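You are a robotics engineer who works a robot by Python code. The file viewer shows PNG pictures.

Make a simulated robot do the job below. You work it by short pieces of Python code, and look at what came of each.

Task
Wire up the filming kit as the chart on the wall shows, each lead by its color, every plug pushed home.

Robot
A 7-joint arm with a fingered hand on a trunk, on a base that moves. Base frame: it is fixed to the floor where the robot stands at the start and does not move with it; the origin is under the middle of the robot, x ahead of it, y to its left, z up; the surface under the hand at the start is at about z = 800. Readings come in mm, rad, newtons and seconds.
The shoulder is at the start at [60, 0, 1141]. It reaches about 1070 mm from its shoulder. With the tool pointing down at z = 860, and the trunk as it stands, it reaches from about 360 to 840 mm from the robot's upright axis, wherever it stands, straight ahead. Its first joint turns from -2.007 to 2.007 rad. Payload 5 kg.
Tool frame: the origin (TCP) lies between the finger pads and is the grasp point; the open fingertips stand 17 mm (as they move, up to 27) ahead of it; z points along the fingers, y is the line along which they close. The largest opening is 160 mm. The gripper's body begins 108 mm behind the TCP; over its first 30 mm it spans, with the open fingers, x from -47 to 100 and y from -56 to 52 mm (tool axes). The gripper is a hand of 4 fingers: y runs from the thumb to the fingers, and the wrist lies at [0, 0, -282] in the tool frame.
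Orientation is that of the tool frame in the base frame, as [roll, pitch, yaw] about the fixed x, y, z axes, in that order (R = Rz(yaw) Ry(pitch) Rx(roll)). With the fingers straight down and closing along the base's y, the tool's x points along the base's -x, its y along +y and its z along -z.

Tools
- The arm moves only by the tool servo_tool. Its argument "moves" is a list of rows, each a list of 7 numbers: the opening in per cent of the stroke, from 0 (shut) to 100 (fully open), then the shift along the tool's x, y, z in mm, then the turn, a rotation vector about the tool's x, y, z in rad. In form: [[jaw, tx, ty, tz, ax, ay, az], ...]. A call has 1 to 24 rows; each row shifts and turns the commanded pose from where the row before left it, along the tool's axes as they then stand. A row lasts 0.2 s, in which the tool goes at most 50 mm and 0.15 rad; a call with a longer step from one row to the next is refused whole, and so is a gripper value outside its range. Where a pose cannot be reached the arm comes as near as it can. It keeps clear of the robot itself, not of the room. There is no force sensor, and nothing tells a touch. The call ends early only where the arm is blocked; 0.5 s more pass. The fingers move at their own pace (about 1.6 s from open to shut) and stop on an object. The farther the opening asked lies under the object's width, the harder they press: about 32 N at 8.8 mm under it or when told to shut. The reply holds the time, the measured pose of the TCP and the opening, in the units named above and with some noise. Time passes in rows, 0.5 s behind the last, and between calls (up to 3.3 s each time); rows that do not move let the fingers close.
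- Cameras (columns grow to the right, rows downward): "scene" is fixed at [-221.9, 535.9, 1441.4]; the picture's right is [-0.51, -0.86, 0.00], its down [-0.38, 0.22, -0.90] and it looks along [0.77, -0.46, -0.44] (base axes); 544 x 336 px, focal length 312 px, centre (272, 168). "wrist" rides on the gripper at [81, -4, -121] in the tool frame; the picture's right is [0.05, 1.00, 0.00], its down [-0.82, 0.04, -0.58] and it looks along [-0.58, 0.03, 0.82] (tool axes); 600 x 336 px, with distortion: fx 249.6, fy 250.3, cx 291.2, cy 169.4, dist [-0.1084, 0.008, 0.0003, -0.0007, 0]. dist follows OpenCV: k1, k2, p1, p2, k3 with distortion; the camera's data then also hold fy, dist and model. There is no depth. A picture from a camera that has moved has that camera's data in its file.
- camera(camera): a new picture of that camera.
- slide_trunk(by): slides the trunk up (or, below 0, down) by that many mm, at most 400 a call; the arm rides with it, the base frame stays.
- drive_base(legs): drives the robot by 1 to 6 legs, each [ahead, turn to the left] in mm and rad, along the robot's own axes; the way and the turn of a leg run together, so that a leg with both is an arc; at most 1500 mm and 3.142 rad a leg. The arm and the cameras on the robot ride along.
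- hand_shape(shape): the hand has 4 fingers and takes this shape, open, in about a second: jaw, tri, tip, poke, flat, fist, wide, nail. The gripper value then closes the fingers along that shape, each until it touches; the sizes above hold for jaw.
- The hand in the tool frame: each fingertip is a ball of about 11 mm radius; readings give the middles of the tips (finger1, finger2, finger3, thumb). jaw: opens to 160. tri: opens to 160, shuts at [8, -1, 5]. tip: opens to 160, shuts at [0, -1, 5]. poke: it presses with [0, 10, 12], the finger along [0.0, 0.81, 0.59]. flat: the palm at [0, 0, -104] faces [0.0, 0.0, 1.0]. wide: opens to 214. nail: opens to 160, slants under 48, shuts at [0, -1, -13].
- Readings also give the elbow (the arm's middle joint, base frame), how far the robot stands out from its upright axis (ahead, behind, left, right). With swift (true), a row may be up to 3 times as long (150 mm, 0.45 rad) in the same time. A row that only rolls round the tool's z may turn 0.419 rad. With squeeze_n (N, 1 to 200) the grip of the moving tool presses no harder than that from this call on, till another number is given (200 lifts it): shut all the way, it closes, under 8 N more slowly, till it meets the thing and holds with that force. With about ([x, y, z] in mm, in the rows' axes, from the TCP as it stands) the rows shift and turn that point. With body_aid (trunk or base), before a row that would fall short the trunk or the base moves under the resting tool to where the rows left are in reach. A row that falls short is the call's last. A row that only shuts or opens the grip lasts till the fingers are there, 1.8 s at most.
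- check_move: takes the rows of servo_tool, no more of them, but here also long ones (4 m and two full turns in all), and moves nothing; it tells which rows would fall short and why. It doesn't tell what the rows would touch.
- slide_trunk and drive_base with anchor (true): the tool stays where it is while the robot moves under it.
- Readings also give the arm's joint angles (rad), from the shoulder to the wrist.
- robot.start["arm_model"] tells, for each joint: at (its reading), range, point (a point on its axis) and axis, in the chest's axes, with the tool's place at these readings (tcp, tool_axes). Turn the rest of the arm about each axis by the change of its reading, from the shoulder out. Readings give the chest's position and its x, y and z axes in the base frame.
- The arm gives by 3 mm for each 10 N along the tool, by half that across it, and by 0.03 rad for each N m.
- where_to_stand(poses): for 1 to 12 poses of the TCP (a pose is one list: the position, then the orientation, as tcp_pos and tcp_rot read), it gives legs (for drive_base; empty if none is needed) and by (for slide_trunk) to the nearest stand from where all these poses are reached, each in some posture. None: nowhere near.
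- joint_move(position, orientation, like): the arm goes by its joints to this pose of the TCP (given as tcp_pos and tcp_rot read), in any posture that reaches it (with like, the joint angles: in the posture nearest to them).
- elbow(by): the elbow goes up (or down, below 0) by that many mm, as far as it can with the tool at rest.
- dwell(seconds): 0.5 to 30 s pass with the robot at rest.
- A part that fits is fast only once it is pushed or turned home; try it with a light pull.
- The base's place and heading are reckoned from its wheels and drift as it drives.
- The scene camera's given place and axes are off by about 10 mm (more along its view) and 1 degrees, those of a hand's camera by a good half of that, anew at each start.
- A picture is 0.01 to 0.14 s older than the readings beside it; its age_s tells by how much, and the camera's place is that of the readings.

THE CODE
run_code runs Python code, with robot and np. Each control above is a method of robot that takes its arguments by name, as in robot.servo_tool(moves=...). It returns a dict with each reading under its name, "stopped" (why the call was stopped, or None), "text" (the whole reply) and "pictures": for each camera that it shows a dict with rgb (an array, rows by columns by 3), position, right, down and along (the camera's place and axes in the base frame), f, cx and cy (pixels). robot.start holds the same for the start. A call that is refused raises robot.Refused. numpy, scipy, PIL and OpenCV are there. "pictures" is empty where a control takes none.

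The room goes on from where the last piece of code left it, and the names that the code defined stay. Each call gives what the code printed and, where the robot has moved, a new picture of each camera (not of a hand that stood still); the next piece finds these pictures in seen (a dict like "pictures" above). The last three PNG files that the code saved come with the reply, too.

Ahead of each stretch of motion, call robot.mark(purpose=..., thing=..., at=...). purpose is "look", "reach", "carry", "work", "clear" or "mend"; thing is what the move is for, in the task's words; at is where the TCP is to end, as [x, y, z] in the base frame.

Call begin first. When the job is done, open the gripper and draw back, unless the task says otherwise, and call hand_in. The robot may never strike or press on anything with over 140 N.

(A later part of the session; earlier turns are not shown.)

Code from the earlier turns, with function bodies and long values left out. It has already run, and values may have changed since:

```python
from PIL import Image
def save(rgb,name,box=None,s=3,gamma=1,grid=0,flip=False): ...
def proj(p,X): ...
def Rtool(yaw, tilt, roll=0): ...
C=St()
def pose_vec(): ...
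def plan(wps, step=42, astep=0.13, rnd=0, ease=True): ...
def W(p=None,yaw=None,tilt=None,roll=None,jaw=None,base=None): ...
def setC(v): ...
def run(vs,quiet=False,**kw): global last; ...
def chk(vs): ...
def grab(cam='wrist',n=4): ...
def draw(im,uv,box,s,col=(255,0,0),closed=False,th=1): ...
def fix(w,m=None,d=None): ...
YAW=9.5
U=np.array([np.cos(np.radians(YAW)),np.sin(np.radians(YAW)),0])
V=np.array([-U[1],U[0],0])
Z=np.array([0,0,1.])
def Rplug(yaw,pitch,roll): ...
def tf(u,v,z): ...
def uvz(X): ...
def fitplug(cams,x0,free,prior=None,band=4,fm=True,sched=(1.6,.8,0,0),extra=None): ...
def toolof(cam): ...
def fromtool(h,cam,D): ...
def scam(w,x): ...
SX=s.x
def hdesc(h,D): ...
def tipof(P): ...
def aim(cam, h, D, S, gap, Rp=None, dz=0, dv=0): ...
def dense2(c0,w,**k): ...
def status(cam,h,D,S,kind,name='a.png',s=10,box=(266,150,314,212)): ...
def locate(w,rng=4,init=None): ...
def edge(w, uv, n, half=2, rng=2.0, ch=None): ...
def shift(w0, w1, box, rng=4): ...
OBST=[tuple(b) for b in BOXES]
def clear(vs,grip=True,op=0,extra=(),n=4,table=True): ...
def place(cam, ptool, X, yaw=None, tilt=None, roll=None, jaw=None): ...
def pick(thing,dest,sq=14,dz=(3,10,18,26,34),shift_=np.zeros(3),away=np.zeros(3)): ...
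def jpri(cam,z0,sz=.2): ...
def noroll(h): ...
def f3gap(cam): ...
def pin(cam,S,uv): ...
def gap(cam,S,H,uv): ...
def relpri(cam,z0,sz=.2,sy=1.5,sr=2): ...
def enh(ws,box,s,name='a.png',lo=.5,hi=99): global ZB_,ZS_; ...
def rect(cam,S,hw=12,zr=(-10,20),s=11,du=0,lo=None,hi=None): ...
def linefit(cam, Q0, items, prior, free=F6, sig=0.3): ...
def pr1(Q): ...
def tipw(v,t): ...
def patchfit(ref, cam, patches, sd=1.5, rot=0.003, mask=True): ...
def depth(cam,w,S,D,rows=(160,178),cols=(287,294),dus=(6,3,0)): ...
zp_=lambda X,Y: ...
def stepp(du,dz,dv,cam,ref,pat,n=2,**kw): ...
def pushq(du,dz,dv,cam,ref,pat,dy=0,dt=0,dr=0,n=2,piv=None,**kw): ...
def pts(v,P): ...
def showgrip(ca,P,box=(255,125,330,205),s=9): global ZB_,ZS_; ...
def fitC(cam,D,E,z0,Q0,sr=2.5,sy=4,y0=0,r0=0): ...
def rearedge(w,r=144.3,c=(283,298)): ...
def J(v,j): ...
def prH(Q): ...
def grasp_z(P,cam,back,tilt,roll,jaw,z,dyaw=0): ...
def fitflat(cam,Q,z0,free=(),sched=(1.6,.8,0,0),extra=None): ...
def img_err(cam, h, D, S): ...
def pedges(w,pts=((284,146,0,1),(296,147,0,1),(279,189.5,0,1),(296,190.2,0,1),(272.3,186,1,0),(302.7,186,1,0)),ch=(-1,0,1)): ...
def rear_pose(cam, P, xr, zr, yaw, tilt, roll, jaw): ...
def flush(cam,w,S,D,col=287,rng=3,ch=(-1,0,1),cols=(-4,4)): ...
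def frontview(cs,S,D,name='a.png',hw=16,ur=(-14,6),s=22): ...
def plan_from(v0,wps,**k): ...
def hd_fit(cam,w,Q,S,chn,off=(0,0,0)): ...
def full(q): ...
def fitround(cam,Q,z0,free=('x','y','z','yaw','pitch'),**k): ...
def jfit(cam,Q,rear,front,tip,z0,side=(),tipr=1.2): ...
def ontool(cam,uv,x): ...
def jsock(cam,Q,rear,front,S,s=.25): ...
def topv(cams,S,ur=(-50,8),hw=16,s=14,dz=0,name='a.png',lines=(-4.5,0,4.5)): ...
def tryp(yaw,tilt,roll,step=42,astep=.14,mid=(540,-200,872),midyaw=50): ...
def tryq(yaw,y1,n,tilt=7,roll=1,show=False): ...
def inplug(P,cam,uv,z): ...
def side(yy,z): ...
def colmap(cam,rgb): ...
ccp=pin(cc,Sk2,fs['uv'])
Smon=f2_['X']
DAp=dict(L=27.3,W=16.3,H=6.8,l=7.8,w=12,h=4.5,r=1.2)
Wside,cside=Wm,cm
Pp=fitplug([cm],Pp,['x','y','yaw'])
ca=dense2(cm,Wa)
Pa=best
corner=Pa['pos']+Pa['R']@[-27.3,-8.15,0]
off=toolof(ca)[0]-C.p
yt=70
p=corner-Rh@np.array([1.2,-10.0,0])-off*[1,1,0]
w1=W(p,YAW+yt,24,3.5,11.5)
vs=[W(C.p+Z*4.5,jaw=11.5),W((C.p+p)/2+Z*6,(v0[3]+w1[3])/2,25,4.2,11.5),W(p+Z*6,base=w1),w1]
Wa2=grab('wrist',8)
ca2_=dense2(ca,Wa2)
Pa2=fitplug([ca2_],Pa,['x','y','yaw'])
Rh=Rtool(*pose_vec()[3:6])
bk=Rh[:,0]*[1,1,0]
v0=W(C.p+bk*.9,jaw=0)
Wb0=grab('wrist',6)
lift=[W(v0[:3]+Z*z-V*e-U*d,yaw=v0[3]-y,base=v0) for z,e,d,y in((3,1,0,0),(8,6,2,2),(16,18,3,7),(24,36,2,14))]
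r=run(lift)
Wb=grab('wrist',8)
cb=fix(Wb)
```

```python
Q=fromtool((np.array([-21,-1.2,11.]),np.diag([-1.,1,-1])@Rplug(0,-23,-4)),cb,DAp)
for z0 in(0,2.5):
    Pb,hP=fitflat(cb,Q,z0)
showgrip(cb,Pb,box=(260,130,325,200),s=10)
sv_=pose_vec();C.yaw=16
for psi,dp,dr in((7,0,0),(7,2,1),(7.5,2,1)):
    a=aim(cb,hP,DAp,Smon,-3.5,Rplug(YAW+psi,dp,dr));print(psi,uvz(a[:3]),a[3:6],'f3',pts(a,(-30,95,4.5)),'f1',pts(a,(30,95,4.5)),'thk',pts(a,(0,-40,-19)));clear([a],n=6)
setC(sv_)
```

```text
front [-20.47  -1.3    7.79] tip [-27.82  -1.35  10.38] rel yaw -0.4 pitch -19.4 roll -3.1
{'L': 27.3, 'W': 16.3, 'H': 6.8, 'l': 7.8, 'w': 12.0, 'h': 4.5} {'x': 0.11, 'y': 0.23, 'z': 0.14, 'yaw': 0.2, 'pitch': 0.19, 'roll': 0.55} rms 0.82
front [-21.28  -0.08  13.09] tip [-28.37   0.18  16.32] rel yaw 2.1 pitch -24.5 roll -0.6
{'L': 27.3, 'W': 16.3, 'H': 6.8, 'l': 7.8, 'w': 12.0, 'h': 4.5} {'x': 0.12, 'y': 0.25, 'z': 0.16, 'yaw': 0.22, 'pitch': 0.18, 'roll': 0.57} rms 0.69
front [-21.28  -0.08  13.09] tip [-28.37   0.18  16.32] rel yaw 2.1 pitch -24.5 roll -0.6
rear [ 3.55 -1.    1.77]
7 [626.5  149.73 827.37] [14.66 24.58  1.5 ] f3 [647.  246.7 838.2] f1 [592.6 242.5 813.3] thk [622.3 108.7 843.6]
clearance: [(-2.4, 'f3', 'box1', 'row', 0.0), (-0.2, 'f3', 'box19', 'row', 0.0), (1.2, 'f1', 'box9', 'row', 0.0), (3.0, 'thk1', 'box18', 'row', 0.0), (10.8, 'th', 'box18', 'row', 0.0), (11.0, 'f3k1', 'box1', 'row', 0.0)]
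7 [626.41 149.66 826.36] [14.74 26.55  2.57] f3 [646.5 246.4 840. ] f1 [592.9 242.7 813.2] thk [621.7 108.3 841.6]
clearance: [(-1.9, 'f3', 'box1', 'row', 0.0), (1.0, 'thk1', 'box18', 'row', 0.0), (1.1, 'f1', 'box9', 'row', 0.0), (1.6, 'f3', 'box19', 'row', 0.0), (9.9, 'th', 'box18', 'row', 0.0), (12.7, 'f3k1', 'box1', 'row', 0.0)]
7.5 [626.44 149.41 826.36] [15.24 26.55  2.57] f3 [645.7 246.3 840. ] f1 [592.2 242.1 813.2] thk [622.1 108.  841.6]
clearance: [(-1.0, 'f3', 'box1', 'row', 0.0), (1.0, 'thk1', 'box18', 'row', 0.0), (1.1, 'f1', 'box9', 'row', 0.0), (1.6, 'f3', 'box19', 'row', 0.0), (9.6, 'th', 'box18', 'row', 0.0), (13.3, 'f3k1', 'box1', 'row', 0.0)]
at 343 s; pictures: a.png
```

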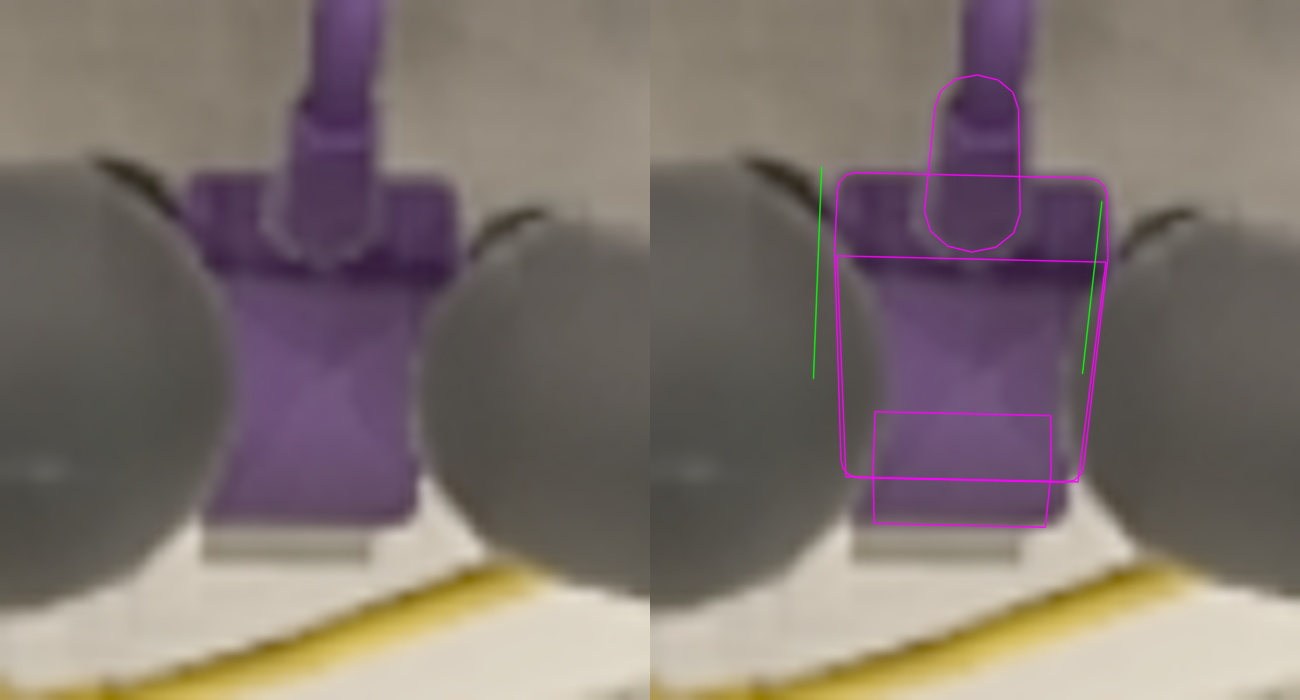

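```python
Q=fromtool((np.array([-22.3,-1.3,10.0]),np.diag([-1.,1,-1])@Rplug(-.4,-19,-3)),cb,DAp)
for z0 in(1,2.5):
    Pb,hP=fitflat(cb,Q,z0,sched=(.8,0,0))
showgrip(cb,Pb,box=(260,130,325,200),s=10)
Pb0,hP0=fitflat(fix(Wb0),fromtool(hP,fix(Wb0),DAp),2.5,sched=(.8,0,0))
sv_=pose_vec();C.yaw=16
for psi,dp,dr in((7,0,0),(7,2,1),(7,4,1.5),(7.5,4,2)):
    a=aim(cb,hP,DAp,Smon,-3.5,Rplug(YAW+psi,dp,dr));print(psi,uvz(a[:3]),a[3:6],'f3',pts(a,(-30,95,4.5)),'f1',pts(a,(30,95,4.5)),'thk',pts(a,(0,-40,-19)));clear([a],n=6)
setC(sv_)
```

```text
front [-21.2   -1.28   8.78] tip [-28.59  -1.37  11.28] rel yaw -0.7 pitch -18.7 roll -3.5
{'L': 27.3, 'W': 16.3, 'H': 6.8, 'l': 7.8, 'w': 12.0, 'h': 4.5} {'x': 0.11, 'y': 0.23, 'z': 0.14, 'yaw': 0.18, 'pitch': 0.19, 'roll': 0.55} rms 0.82
front [-22.31  -1.25  10.26] tip [-29.73  -1.36  12.66] rel yaw -0.8 pitch -18.0 roll -3.4
{'L': 27.3, 'W': 16.3, 'H': 6.8, 'l': 7.8, 'w': 12.0, 'h': 4.5} {'x': 0.11, 'y': 0.22, 'z': 0.14, 'yaw': 0.19, 'pitch': 0.19, 'roll': 0.55} rms 0.82
front [-22.31  -1.25  10.26] tip [-29.73  -1.36  12.66] rel yaw -0.8 pitch -18.0 roll -3.4
rear [ 3.65 -0.88  1.84]
front [-24.05  -1.23  12.45] tip [-31.32  -1.26  15.26] rel yaw -0.2 pitch -21.1 roll -0.8
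{'L': 27.3, 'W': 16.3, 'H': 6.8, 'l': 7.8, 'w': 12.0, 'h': 4.5} {'x': 0.07, 'y': 0.3, 'z': 0.16, 'yaw': 0.25, 'pitch': 0.21, 'roll': 0.52} rms 0.74
7 [626.87 149.69 827.18] [17.38 18.13  3.22] f3 [643.5 247.5 837.6] f1 [586.9 240.7 818.9] thk [626.6 108.3 843. ]
clearance: [(-0.8, 'f3', 'box19', 'row', 0.0), (1.1, 'f3', 'box1', 'row', 0.0), (2.6, 'thk1', 'box18', 'row', 0.0), (6.8, 'f1', 'box9', 'row', 0.0), (10.4, 'th', 'box18', 'row', 0.0), (11.0, 'f3k1', 'box1', 'row', 0.0)]
7 [626.79 149.63 826.19] [17.53 20.15  4.19] f3 [643.  247.2 839.2] f1 [587.1 240.8 818.6] thk [626.1 107.9 841.1]
clearance: [(0.6, 'thk1', 'box18', 'row', 0.0), (0.8, 'f3', 'box19', 'row', 0.0), (1.6, 'f3', 'box1', 'row', 0.0), (6.5, 'f1', 'box9', 'row', 0.0), (9.5, 'th', 'box18', 'row', 0.0), (12.8, 'f3k1', 'box1', 'row', 0.0)]
7 [626.75 149.6  825.19] [17.71 22.17  4.66] f3 [642.5 246.9 840. ] f1 [587.2 240.8 817.5] thk [625.5 107.7 839.5]
clearance: [(-1.0, 'thk1', 'box18', 'row', 0.0), (1.6, 'f3', 'box19', 'row', 0.0), (2.1, 'f3', 'box1', 'row', 0.0), (5.4, 'f1', 'box9', 'row', 0.0), (8.9, 'th', 'box18', 'row', 0.0), (14.1, 'f3k1', 'box1', 'row', 0.0)]
7.5 [626.78 149.32 825.19] [18.25 22.18  5.15] f3 [641.6 246.7 840.9] f1 [586.4 240.2 818.3] thk [626.  107.3 839.1]
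clearance: [(-1.3, 'thk1', 'box18', 'row', 0.0), (2.4, 'f3', 'box19', 'row', 0.0), (3.0, 'f3', 'box1', 'row', 0.0), (6.2, 'f1', 'box9', 'row', 0.0), (8.5, 'th', 'box18', 'row', 0.0), (15.1, 'f3k1', 'box1', 'row', 0.0)]
at 343 s; pictures: a.png
```

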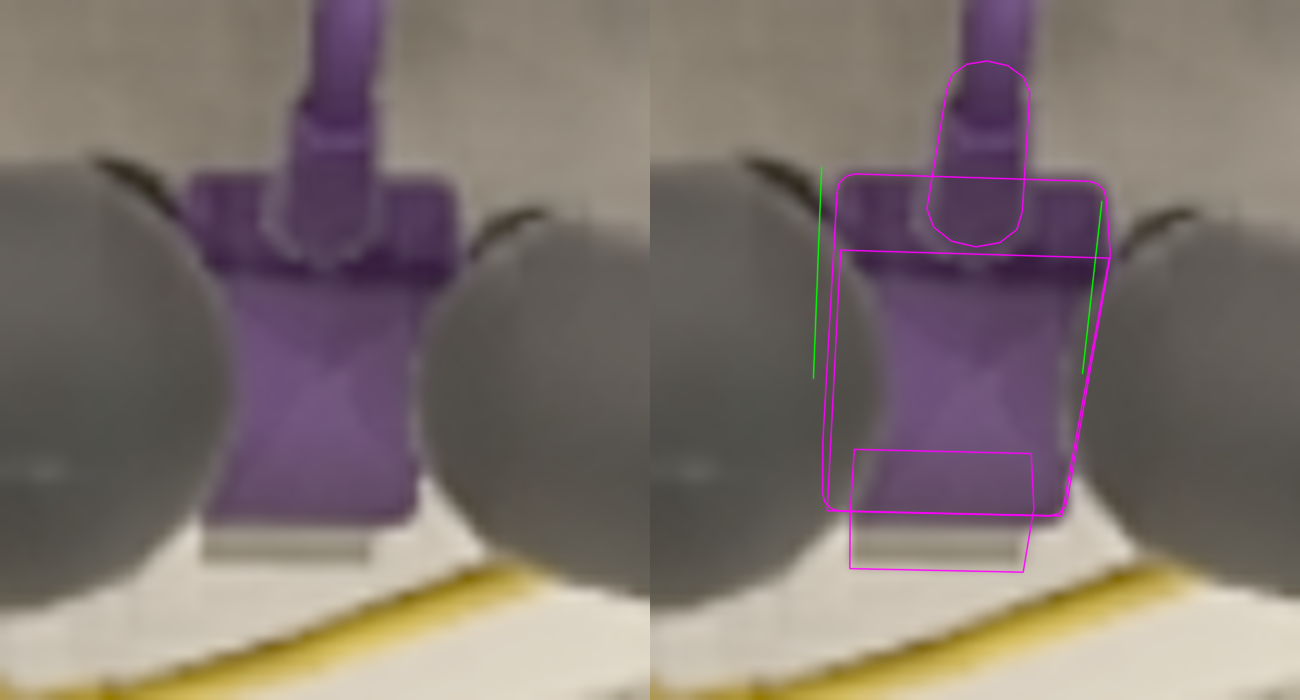

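```python
for cam,P_ in((cside,Pp),(ca2_,Pa2)):
    P2=fitplug([cam],dict(P_,H=8,z=804.2),['x','y','yaw','L','W','H','l'],sched=(.8,0,0));print([round(float(P2[k]),2) for k in 'LWHl'],P2['rms'],P2['sd'])
Q=fromtool((np.array([-22.3,-1.3,11.]),np.diag([-1.,1,-1])@Rplug(-.4,-21,-3)),cb,dict(DAp,H=8))
Pb,hP=fitflat(cb,Q,2.5,free=('H','W','l'),sched=(.8,0,0))
showgrip(cb,Pb,box=(260,130,325,200),s=10)
print(np.round(Wb['rgb'][143:190,298:301].mean(1)[:,1]));print(np.round(Wb['rgb'][176:190,285:292].mean(1)).tolist())
```

```text
[26.45, 16.2, 7.57, 7.06] 0.5552127241826164 {'x': 0.06, 'y': 0.18, 'yaw': 0.21, 'L': 0.19, 'W': 0.13, 'H': 0.17, 'l': 0.2}
[26.05, 16.43, 7.98, 7.37] 0.6159980239616586 {'x': 0.07, 'y': 0.17, 'yaw': 0.22, 'L': 0.15, 'W': 0.12, 'H': 0.15, 'l': 0.19}
front [-23.14  -1.24  12.13] tip [-31.35  -1.33  15.31] rel yaw -0.6 pitch -21.2 roll -3.8
{'L': 27.3, 'W': 16.67, 'H': 9.0, 'l': 8.8, 'w': 12.0, 'h': 4.5} {'x': 0.11, 'y': 0.25, 'z': 0.19, 'yaw': 0.21, 'pitch': 0.32, 'roll': 0.4, 'H': 0.14, 'W': 0.16, 'l': 0.25} rms 0.73
front [-23.14  -1.24  12.13] tip [-31.35  -1.33  15.31] rel yaw -0.6 pitch -21.2 roll -3.8
rear [ 2.31 -0.95  2.26]
[ 88.  90.  92.  94.  61.  34.  22.  23.  23.  23.  21.  18.  13.  10.  10.  16.  23.  27.  27.  29.  31.  32.  34.  34.  34.  35.  36.  37.  38.  39.  37.
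  38.  38.  37.  36.  36.  34.  32.  36.  76. 158. 166. 164. 165. 167. 158.  99.]
[[59.0, 37.0, 66.0], [57.0, 37.0, 63.0], [55.0, 36.0, 60.0], [54.0, 35.0, 58.0], [52.0, 34.0, 54.0], [55.0, 39.0, 53.0], [74.0, 61.0, 63.0], [110.0, 99.0, 89.0], [109.0, 99.0, 82.0], [103.0, 93.0, 75.0], [138.0, 128.0, 109.0], [176.0, 164.0, 145.0], [181.0, 168.0, 149.0], [180.0, 167.0, 148.0]]
at 343 s; pictures: a.png
```

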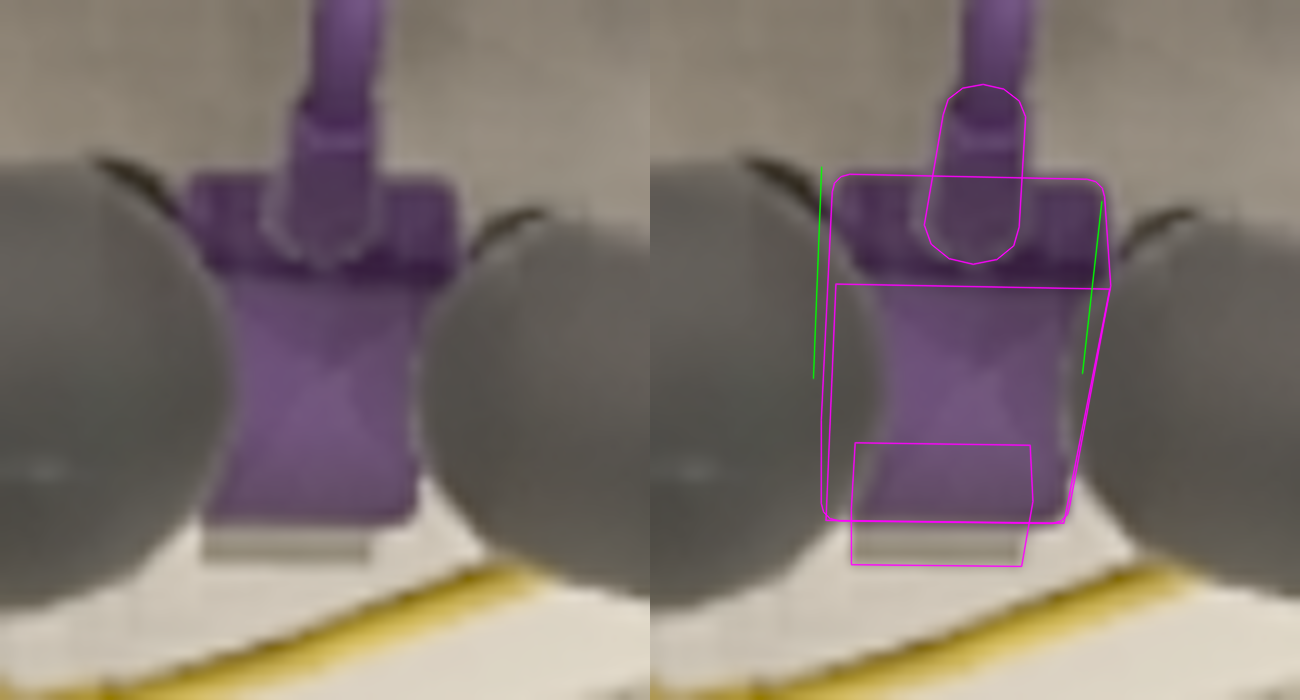

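```python
DAp=dict(L=26.8,W=16.5,H=8.2,l=7.9,w=12,h=4.5,r=1.2)
cb0=fix(Wb0)
for z0 in(1.0,2.5):
    Pb0,hP0=fitflat(cb0,fromtool(hP,cb0,DAp),z0,sched=(.8,0,0));print('   on table: z',Pb0['pos'][2].round(1),(Pb0['pos']-Pb0['R'][:,0]*26.8)[2].round(1),'pitch',Pb0['pitch'].round(1),'roll',Pb0['roll'].round(1))
    Pb,hP=fitflat(cb,fromtool(hP,cb,DAp),z0,sched=(.8,0,0))
showgrip(cb,Pb,box=(260,130,325,200),s=10)
OBST[-1]=(618,656,241.2,257.6,819.7,827.9)
sv_=pose_vec();C.yaw=16
for psi,dp,dr in((6.5,0,0),(6.5,2,1),(6.5,3,1.5)):
    a=aim(cb,hP,DAp,Smon,-3.5,Rplug(YAW+psi,dp,dr));print(psi,uvz(a[:3]),a[3:6],'f3',pts(a,(-30,95,4.5)),'f1',pts(a,(30,95,4.5)),'thk',pts(a,(0,-40,-19)));clear([a],n=6)
setC(sv_)
```

```text
front [-22.03  -1.37  10.13] tip [-29.41  -1.45  12.95] rel yaw -0.6 pitch -20.9 roll -3.2
{'L': 26.8, 'W': 16.5, 'H': 8.2, 'l': 7.9, 'w': 12.0, 'h': 4.5} {'x': 0.07, 'y': 0.28, 'z': 0.15, 'yaw': 0.24, 'pitch': 0.18, 'roll': 0.46} rms 0.67
   on table: z 804.4 803.1 pitch 2.9 roll 1.0
front [-21.44  -1.34   9.38] tip [-28.87  -1.41  12.08] rel yaw -0.6 pitch -20.0 roll -3.7
{'L': 26.8, 'W': 16.5, 'H': 8.2, 'l': 7.9, 'w': 12.0, 'h': 4.5} {'x': 0.1, 'y': 0.23, 'z': 0.13, 'yaw': 0.19, 'pitch': 0.17, 'roll': 0.41} rms 0.74
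front [-23.33  -1.32  11.83] tip [-30.74  -1.39  14.58] rel yaw -0.5 pitch -20.4 roll -3.0
{'L': 26.8, 'W': 16.5, 'H': 8.2, 'l': 7.9, 'w': 12.0, 'h': 4.5} {'x': 0.07, 'y': 0.28, 'z': 0.15, 'yaw': 0.24, 'pitch': 0.19, 'roll': 0.47} rms 0.67
   on table: z 803.4 801.8 pitch 3.4 roll 1.2
front [-22.61  -1.28  10.9 ] tip [-30.06  -1.39  13.51] rel yaw -0.8 pitch -19.3 roll -3.7
{'L': 26.8, 'W': 16.5, 'H': 8.2, 'l': 7.9, 'w': 12.0, 'h': 4.5} {'x': 0.1, 'y': 0.23, 'z': 0.13, 'yaw': 0.18, 'pitch': 0.17, 'roll': 0.42} rms 0.75
front [-22.61  -1.28  10.9 ] tip [-30.06  -1.39  13.51] rel yaw -0.8 pitch -19.3 roll -3.7
rear [ 2.68 -0.91  2.05]
6.5 [626.2  149.88 827.13] [16.87 19.46  3.48] f3 [643.6 247.4 838.6] f1 [587.4 241.3 818.7] thk [625.2 108.4 842.6]
clearance: [(-0.4, 'f3', 'box19', 'row', 0.0), (1.0, 'f3', 'box1', 'row', 0.0), (2.2, 'thk1', 'box18', 'row', 0.0), (6.6, 'f1', 'box9', 'row', 0.0), (10.4, 'th', 'box18', 'row', 0.0), (12.0, 'f3k1', 'box1', 'row', 0.0)]
6.5 [626.13 149.82 826.12] [17.03 21.48  4.45] f3 [643.1 247.1 840.3] f1 [587.5 241.4 818.4] thk [624.6 108.  840.6]
clearance: [(0.2, 'thk1', 'box18', 'row', 0.0), (1.3, 'f3', 'box19', 'row', 0.0), (1.5, 'f3', 'box1', 'row', 0.0), (6.3, 'f1', 'box9', 'row', 0.0), (9.5, 'th', 'box18', 'row', 0.0), (13.7, 'f3k1', 'box1', 'row', 0.0)]
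6.5 [626.1  149.79 825.61] [17.13 22.5   4.94] f3 [642.8 246.9 841.1] f1 [587.6 241.5 818.2] thk [624.4 107.8 839.7]
clearance: [(-0.8, 'thk1', 'box18', 'row', 0.0), (1.8, 'f3', 'box1', 'row', 0.0), (2.1, 'f3', 'box19', 'row', 0.0), (6.1, 'f1', 'box9', 'row', 0.0), (9.2, 'th', 'box18', 'row', 0.0), (14.6, 'f3k1', 'box1', 'row', 0.0)]
at 343 s; pictures: a.png
```

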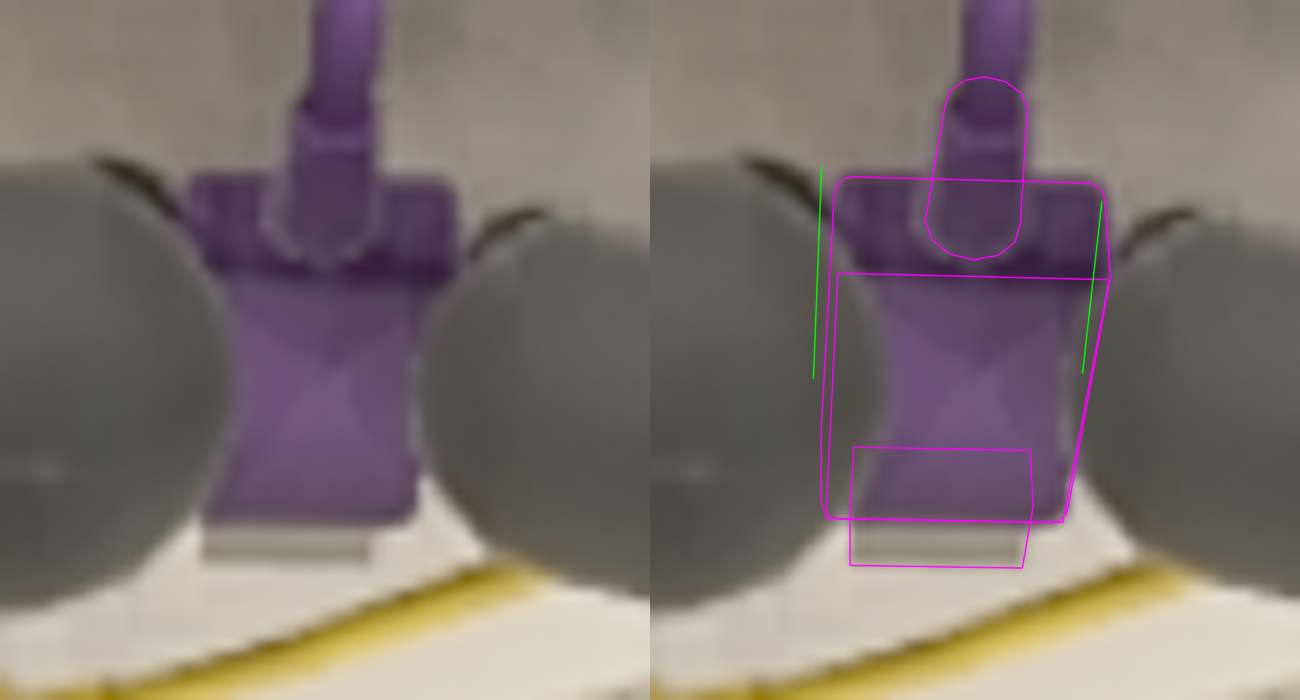

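```python
sc_=scam(grab('scene',16),SX);box=(150,160,260,280);im=save(sc_['rgb'],None,box,8,.9);im2=im.copy()
v=pose_vec()
for P_,c_ in(((30,100,3),(255,0,0)),((-30,95,4),(0,255,0)),((0,0,0),(0,0,255))):
    q=proj(sc_,tipw(v,np.array(P_,float)));draw(im,[q,q+.3],box,8,c_,th=6);print(pts(v,P_))
Image.fromarray(im).save('a.png')
```

```text
[472.5 235.  817.5]
[508.7 277.2 840.6]
[570.7 200.4 826.3]
at 343 s; pictures: a.png
```

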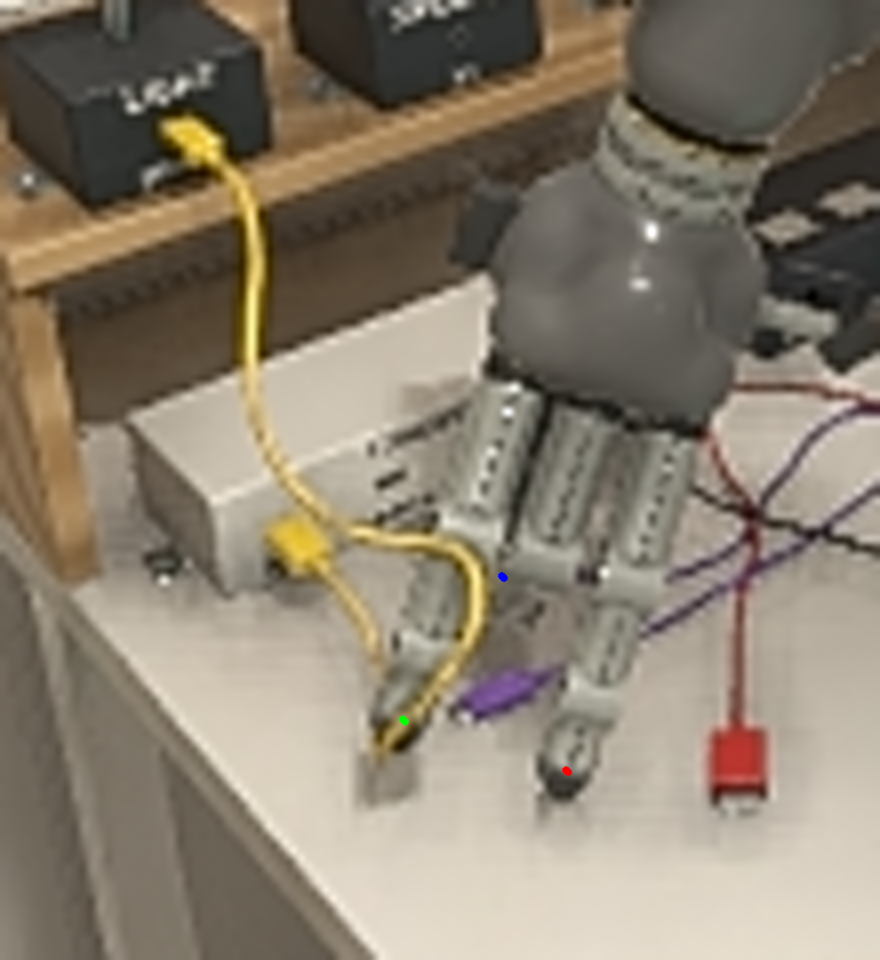

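```python
sv_=pose_vec();C.yaw=16
a=aim(cb,hP,DAp,Smon,0,Rplug(YAW+6.5,2.3,.9));setC(sv_);print(a,uvz(a[:3]))
pre=W(a[:3]-U*16+Z*8-V*1.5,base=a)
path=plan([W(tf(570,145,846),YAW+30,22,5,0),W(tf(590,136,843),YAW+10,22,5,0),pre],rnd=20,astep=.12,step=28)
print(len(path));clear(path);r=chk(path);assert 'every row' in r['text']
r=run(path);print(r['fingertips'],r['joint angles'])
Wc=grab('wrist',8);cc=locate(Wc);print(cc['n'],cc['sd'],uvz(cc['d'][3:]))
img_err(cc,hP,DAp,Smon);status(cc,hP,DAp,Smon,'A',box=(260,135,325,215),s=9);
```

```text
[589.44 250.15 825.82  17.05  21.78   4.35   0.  ] [622.64 149.43 825.82]
9
clearance: [(6.5, 'f1', 'box9', 'row', 0.0), (9.0, 'f3', 'box19', 'row', 8.0), (12.0, 'thk1', 'box18', 'row', 8.0), (15.4, 'th', 'box18', 'row', 8.0)]
every row is in reach
fingertips at the last pose, as now bent (base frame): [[519.0, 335.0, 828.0], [566.0, 259.0, 847.0], [574.0, 346.0, 849.0], [575.0, 227.0, 846.0]]
t 345.8 tcp [576.2, 245.7, 832.9] err [ 2.29 -0.32 -0.92] roterr(mrad) [-8.  3. -1.] w 6.6 stop None
[[29.4, 93.7, 5.1], [0.0, 14.9, -10.6], [-30.0, 92.6, 5.3], [-0.1, -18.8, -13.0]] [0.417, 1.016, 1.052, 2.066, -1.911, 0.831, -0.365]
0 [0.9 0.9 0.9] [ 0.56 -0.31 -1.08]
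gap 14.6  sight error v 1.45 z -0.55 slope [ 0.2  -0.59]
tip - socket (u,v,z) [-14.6   -1.42   8.  ] yaw 6.5 pitch 2.3 roll 0.6
at 346 s; pictures: scene, wrist, a.png
```

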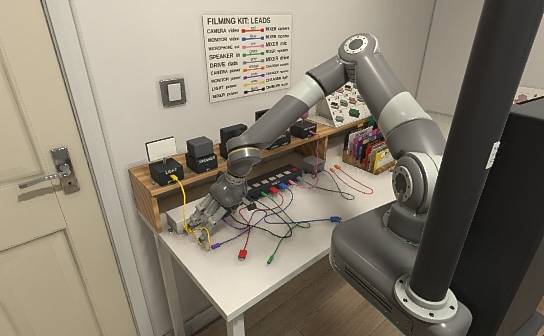

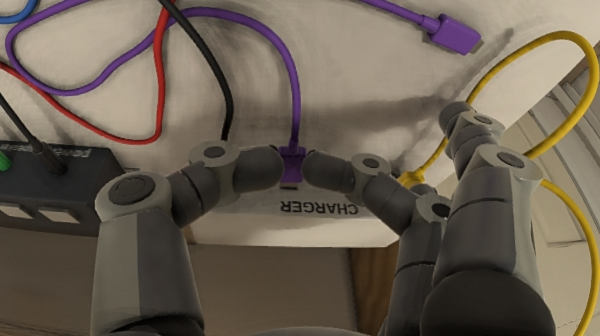

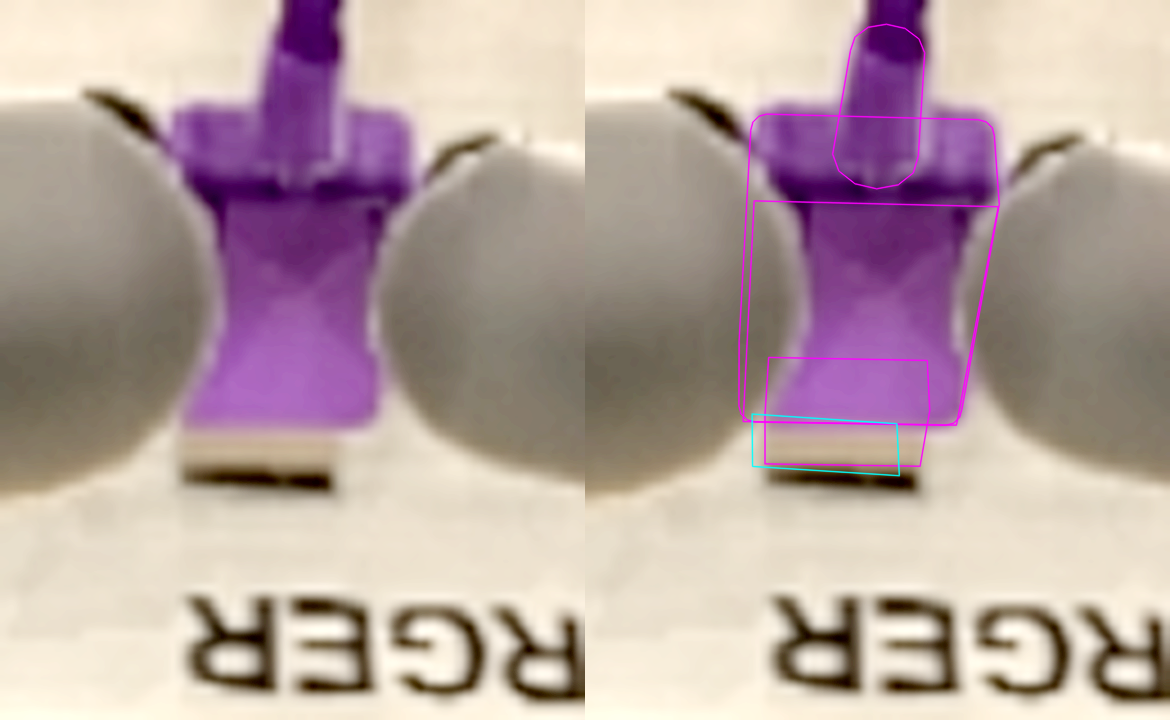

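```python
Pc_,hP=fitflat(cc,fromtool(hP,cc,DAp),2.5,sched=(.8,0,0))
print('tip edge model',proj(cc,tipof(Pc_)+Pc_['R'][:,2]*2.25),edge(Wc,(288,186.3),(0,1),4,1.2),edge(Wc,(288,188.6),(0,1),4,1.2))
PCH=[(tf(656,172,839),V,20,Z,6)]
c2_=patchfit(ccp,cc,PCH,mask=False,rot=.002,sd=2.);print(c2_['ncc'],c2_['dev'],uvz(toolof(c2_)[0]))
print(proj(c2_,Smon+Z*2.55))
ccq=pin(c2_,Smon+Z*2.55,(288.1,188.6));print(uvz(toolof(ccq)[0]))
img_err(ccq,hP,DAp,Smon);status(ccq,hP,DAp,Smon,'A',box=(260,135,325,215),s=9);
```

```text
front [-22.01  -1.54  10.09] tip [-29.55  -1.76  12.44] rel yaw -1.7 pitch -17.3 roll -4.7
{'L': 26.8, 'W': 16.5, 'H': 8.2, 'l': 7.9, 'w': 12.0, 'h': 4.5} {'x': 0.22, 'y': 0.2, 'z': 0.16, 'yaw': 0.42, 'pitch': 0.24, 'roll': 0.72} rms 0.59
tip edge model [287.65 186.49] [288.  186.5] [288.  188.7]
[0.79] [ 0.44 -1.19 -1.4 ] [608.72 146.34 832.58]
[288.02 188.3 ]
pin [-0.1  -0.08 -0.21]
[608.62 146.27 832.37]
gap 15.1  sight error v -0.31 z -1.63 slope [ 0.19 -0.58]
tip - socket (u,v,z) [-15.07  -3.24   7.17] yaw 5.6 pitch 4.2 roll -0.0
at 346 s; pictures: a.png
```

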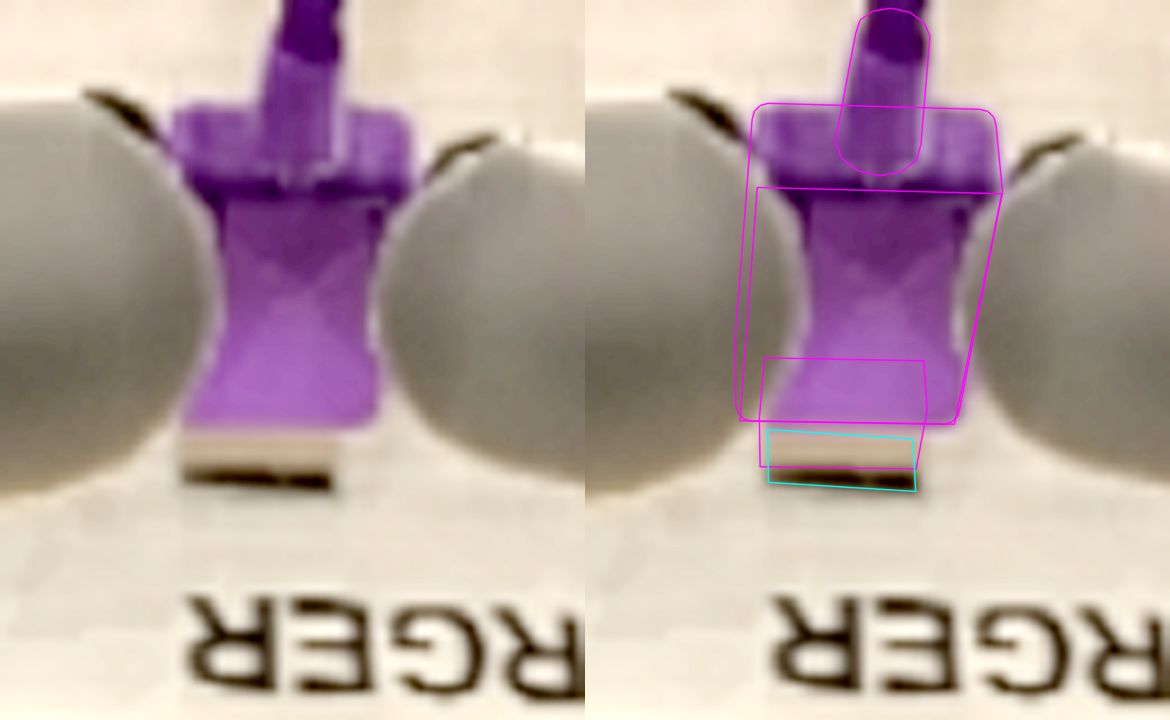

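```python
hP=(hP[0]+[0,.2,0],hP[1]@Rplug(.6,-.6,0));hP=(hP[0],hP[1]);hdesc(hP,DAp)
TIP=hP[0]+hP[1][:,0]*DAp['l']
P_=fromtool(hP,ccq,DAp);e=uvz(tipof(P_)-Smon);print(e)
PCH=[(tf(656,172,839),V,20,Z,6)]
Wd,cd=pushq(-e[0]-4.5,-e[2]+1.6,-e[1]-.8,ccq,ccq,PCH,dy=.3,dt=-.4,n=3,squeeze_n=200)
img_err(cd,hP,DAp,Smon);status(cd,hP,DAp,Smon,'A',box=(260,135,325,215),s=9);
```

```text
front [-22.01  -1.34  10.09] tip [-29.53  -1.49  12.52] rel yaw -1.1 pitch -17.9 roll -4.5
[-15.1   -2.96   7.1 ]
q 0.77 dev [-0.96  0.5   0.77] drot [8.24 1.99 8.87] w 6.5 [[29.3, 94.8, 3.8], [0.0, 14.9, -10.6], [-30.0, 95.1, 3.7], [-0.1, -18.8, -13.0]]
patch [0.96] [ 0.18  0.13 -0.09]
pivot moved [ 9.78  3.09 -4.87] f3 (array([633.9, 246.3, 842.7]), np.float64(11.0)) off [ 1.19 -1.02 -0.78] rep [-0.6 -0.1  0.5]
gap 5.3  sight error v 1.29 z -0.94 slope [ 0.22 -0.6 ]
tip - socket (u,v,z) [-5.32  0.13  2.23] yaw 7.0 pitch 3.2 roll 0.4
at 347 s; pictures: scene, wrist, a.png
```

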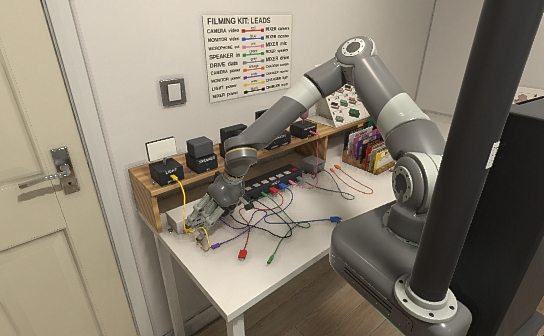

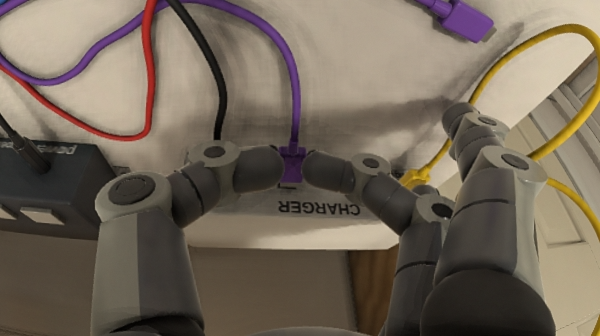

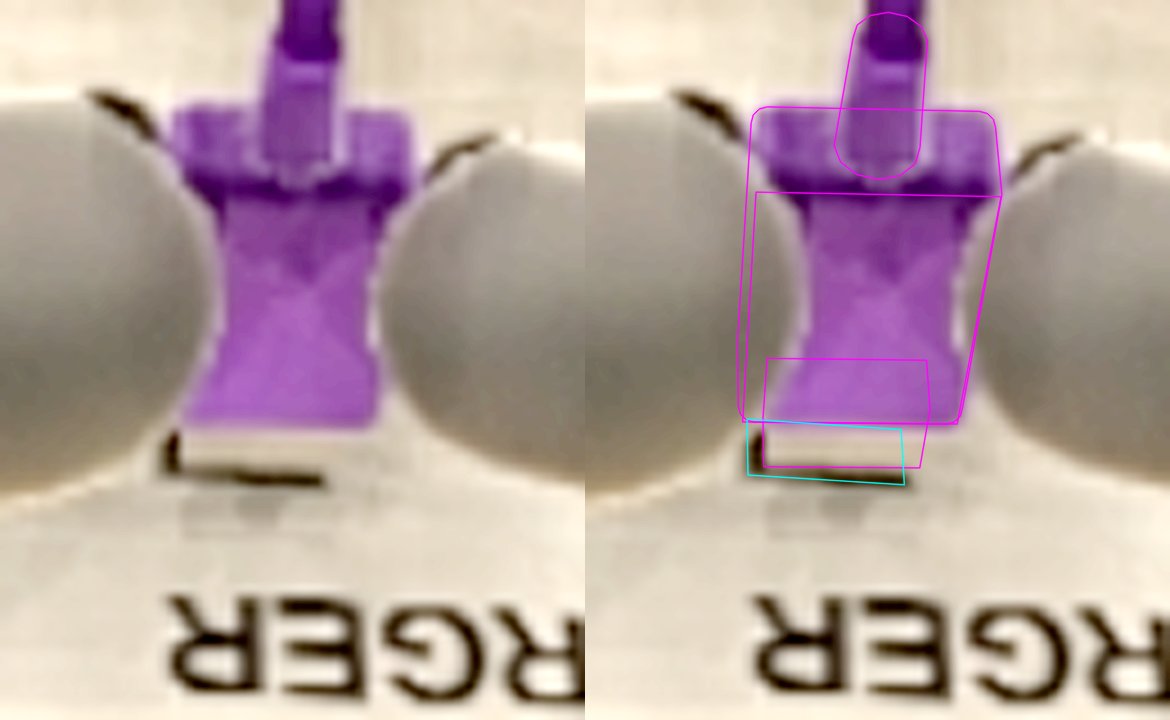

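```python
robot.mark(purpose='work',thing='push purple USB-A plug into CHARGER monitor',at=list(np.round(Smon-U*30+Z*2)))
We,ce=pushq(5.7,-2.0,.1,cd,ccq,PCH,n=2)
img_err(ce,hP,DAp,Smon);status(ce,hP,DAp,Smon,'A',box=(260,135,325,215),s=9);
```

```text
q 0.66 dev [ 0.59 -0.64  0.31] drot [1.2  1.01 2.14] w 6.4 [[29.3, 94.8, 3.8], [0.0, 14.9, -10.6], [-30.0, 95.1, 3.7], [-0.1, -18.8, -13.0]]
patch [0.94] [ 0.01  0.27 -0.06]
pivot moved [ 6.29 -0.19 -1.78] f3 (array([640. , 246.1, 841. ]), np.float64(4.9)) off [ 1.8  -1.38 -0.53] rep [ 0.9 -0.  -0. ]
gap -1.0  sight error v -0.27 z 1.04 slope [ 0.22 -0.6 ]
tip - socket (u,v,z) [ 0.98 -0.06  0.45] yaw 7.1 pitch 3.1 roll 0.5
at 348 s; pictures: scene, wrist, a.png
```

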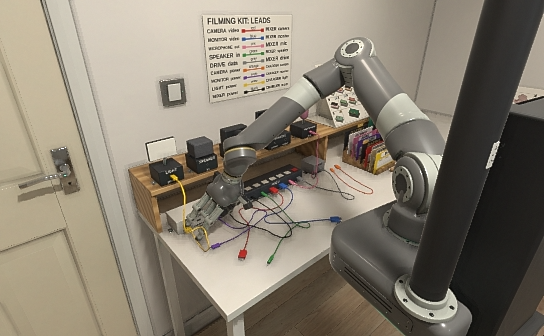

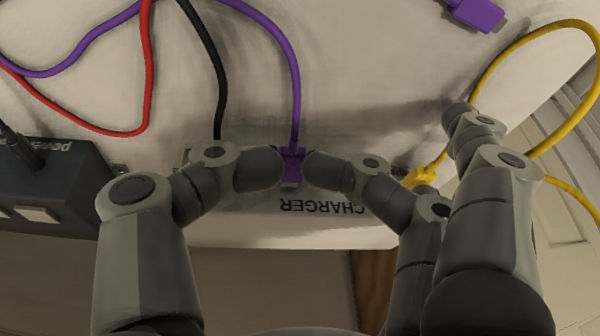

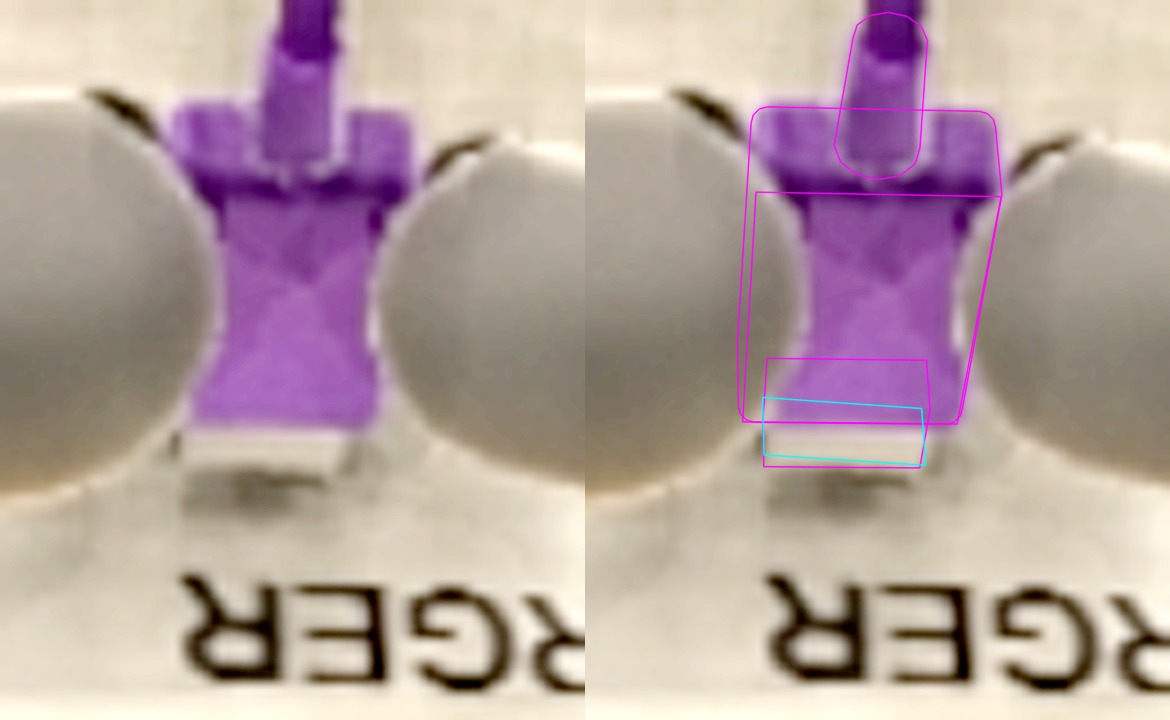

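```python
Wf,cf=pushq(4,-.7,.5,ce,ccq,PCH,n=2)
img_err(cf,hP,DAp,Smon);status(cf,hP,DAp,Smon,'A',box=(260,135,325,215),s=9);print(shift(We,Wf,(276,143,308,158)))
```

```text
q 0.44 dev [-2.69  0.54  0.09] drot [-0.81  1.82 -1.14] w 6.1 [[29.3, 94.8, 3.8], [0.0, 14.9, -10.6], [-30.5, 95.2, 4.9], [0.2, -16.8, -13.8]]
patch [0.95] [ 0.01 -0.04 -0.08]
pivot moved [ 1.32  0.97 -0.75] f3 (array([642.3, 247.4, 839.3]), np.float64(2.6)) off [-0.89 -0.88 -0.51] rep [-1.5  0.6  0.3]
gap -2.3  sight error v 0.41 z 1.08 slope [ 0.22 -0.6 ]
tip - socket (u,v,z) [ 2.29  0.91 -0.29] yaw 7.1 pitch 3.0 roll 0.5
(array([0.21, 0.01]), np.float32(0.984))
at 349 s; pictures: scene, wrist, a.png
```

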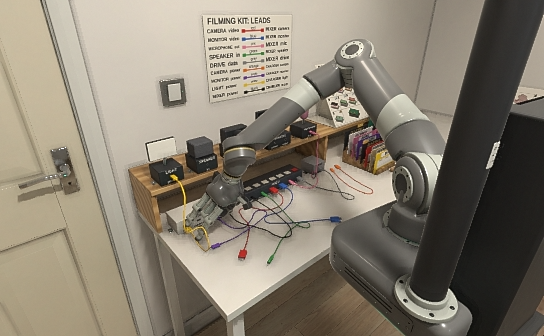

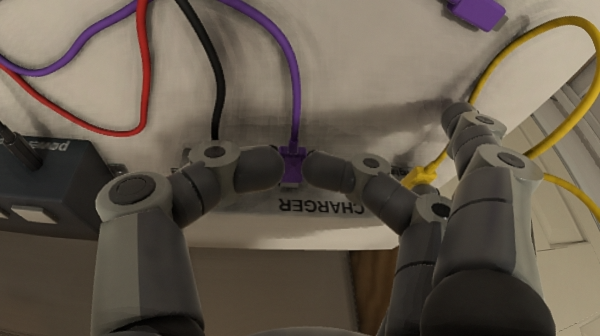

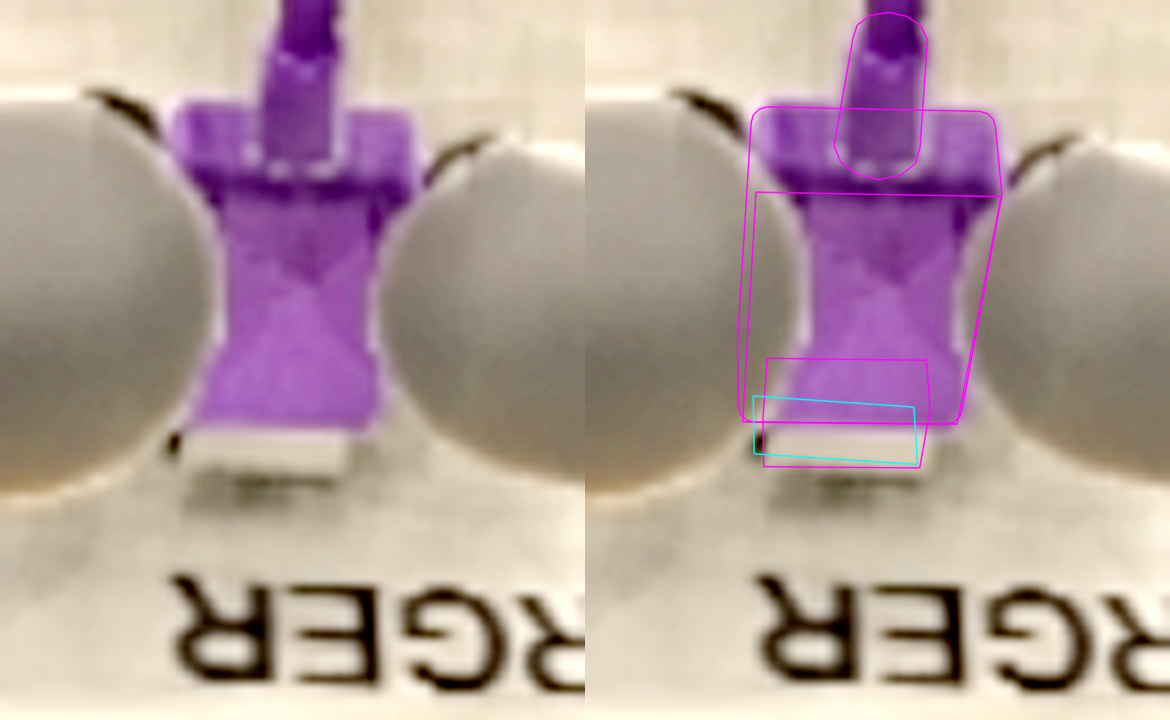

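```python
Wg,cg=pushq(-.9,-1.15,-.5,cf,ccq,PCH,n=2,dt=-.5)
img_err(cg,hP,DAp,Smon);status(cg,hP,DAp,Smon,'A',box=(260,135,325,215),s=9);print(shift(We,Wg,(276,143,308,158)))
```

```text
q 0.72 dev [ 2.2  -0.79  0.1 ] drot [ 3.52 -8.52  3.75] w 4.8 [[29.3, 94.8, 3.8], [0.0, 14.9, -10.6], [-30.5, 95.2, 4.9], [-0.6, -16.8, -11.6]]
patch [0.95] [-0.03  0.57 -0.1 ]
pivot moved [ 1.26 -0.6  -0.86] f3 (array([643.1, 246.7, 838.6]), np.float64(1.8)) off [ 1.27 -1.1  -0.51] rep [-0.2 -1.6  1.6]
gap -3.6  sight error v -0.49 z 0.98 slope [ 0.22 -0.6 ]
tip - socket (u,v,z) [ 3.55  0.31 -1.15] yaw 7.3 pitch 3.0 roll 0.6
(array([ 0.21, -0.32]), np.float32(0.972))
at 349 s; pictures: scene, wrist, a.png
```

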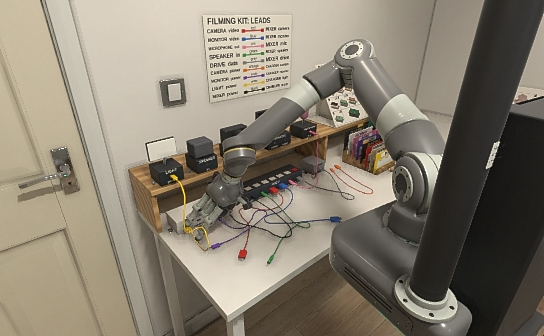

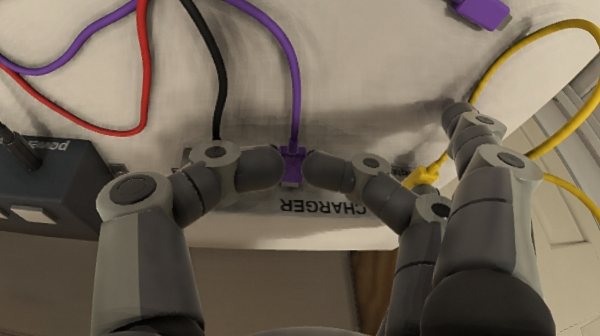

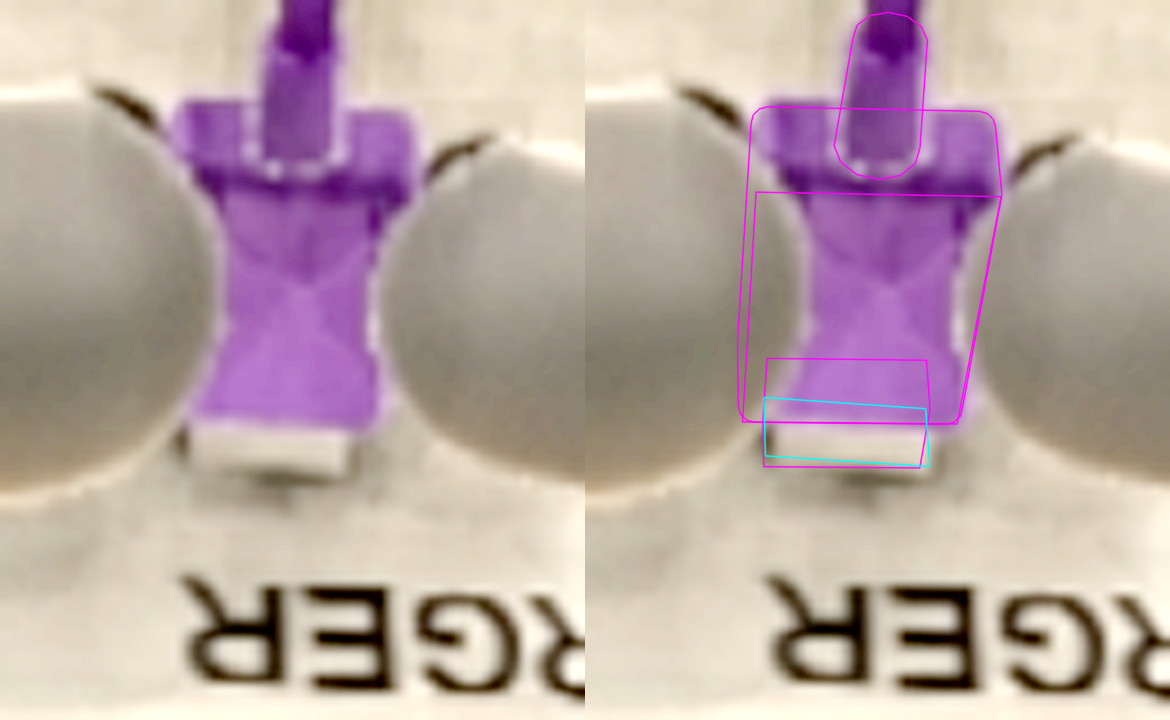

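```python
Wh,ch=pushq(7.2,.1,1.3,cg,ccq,PCH,n=3)
img_err(ch,hP,DAp,Smon);status(ch,hP,DAp,Smon,'A',box=(260,135,325,215),s=9);print(shift(Wg,Wh,(276,143,308,158)))
```

```text
q 0.45 dev [-6.22 -0.8  -0.  ] drot [-5.59  8.88  1.98] w 4.5 [[29.3, 94.8, 3.8], [0.0, 14.9, -10.6], [-30.5, 95.2, 4.9], [-0.6, -16.8, -11.6]]
patch [0.94] [0.17 0.01 0.07]
pivot moved [ 1.13  0.57 -0.14] f3 (array([644.2, 247.3, 838.1]), np.float64(0.7)) off [-4.78 -1.88 -0.44] rep [-5.8 -0.8  0.7]
gap -4.7  sight error v -0.17 z 1.59 slope [ 0.22 -0.61]
tip - socket (u,v,z) [ 4.68  0.88 -1.29] yaw 7.4 pitch 2.5 roll 0.3
(array([-0.17, -0.59]), np.float32(0.97))
at 350 s; pictures: scene, wrist, a.png
```

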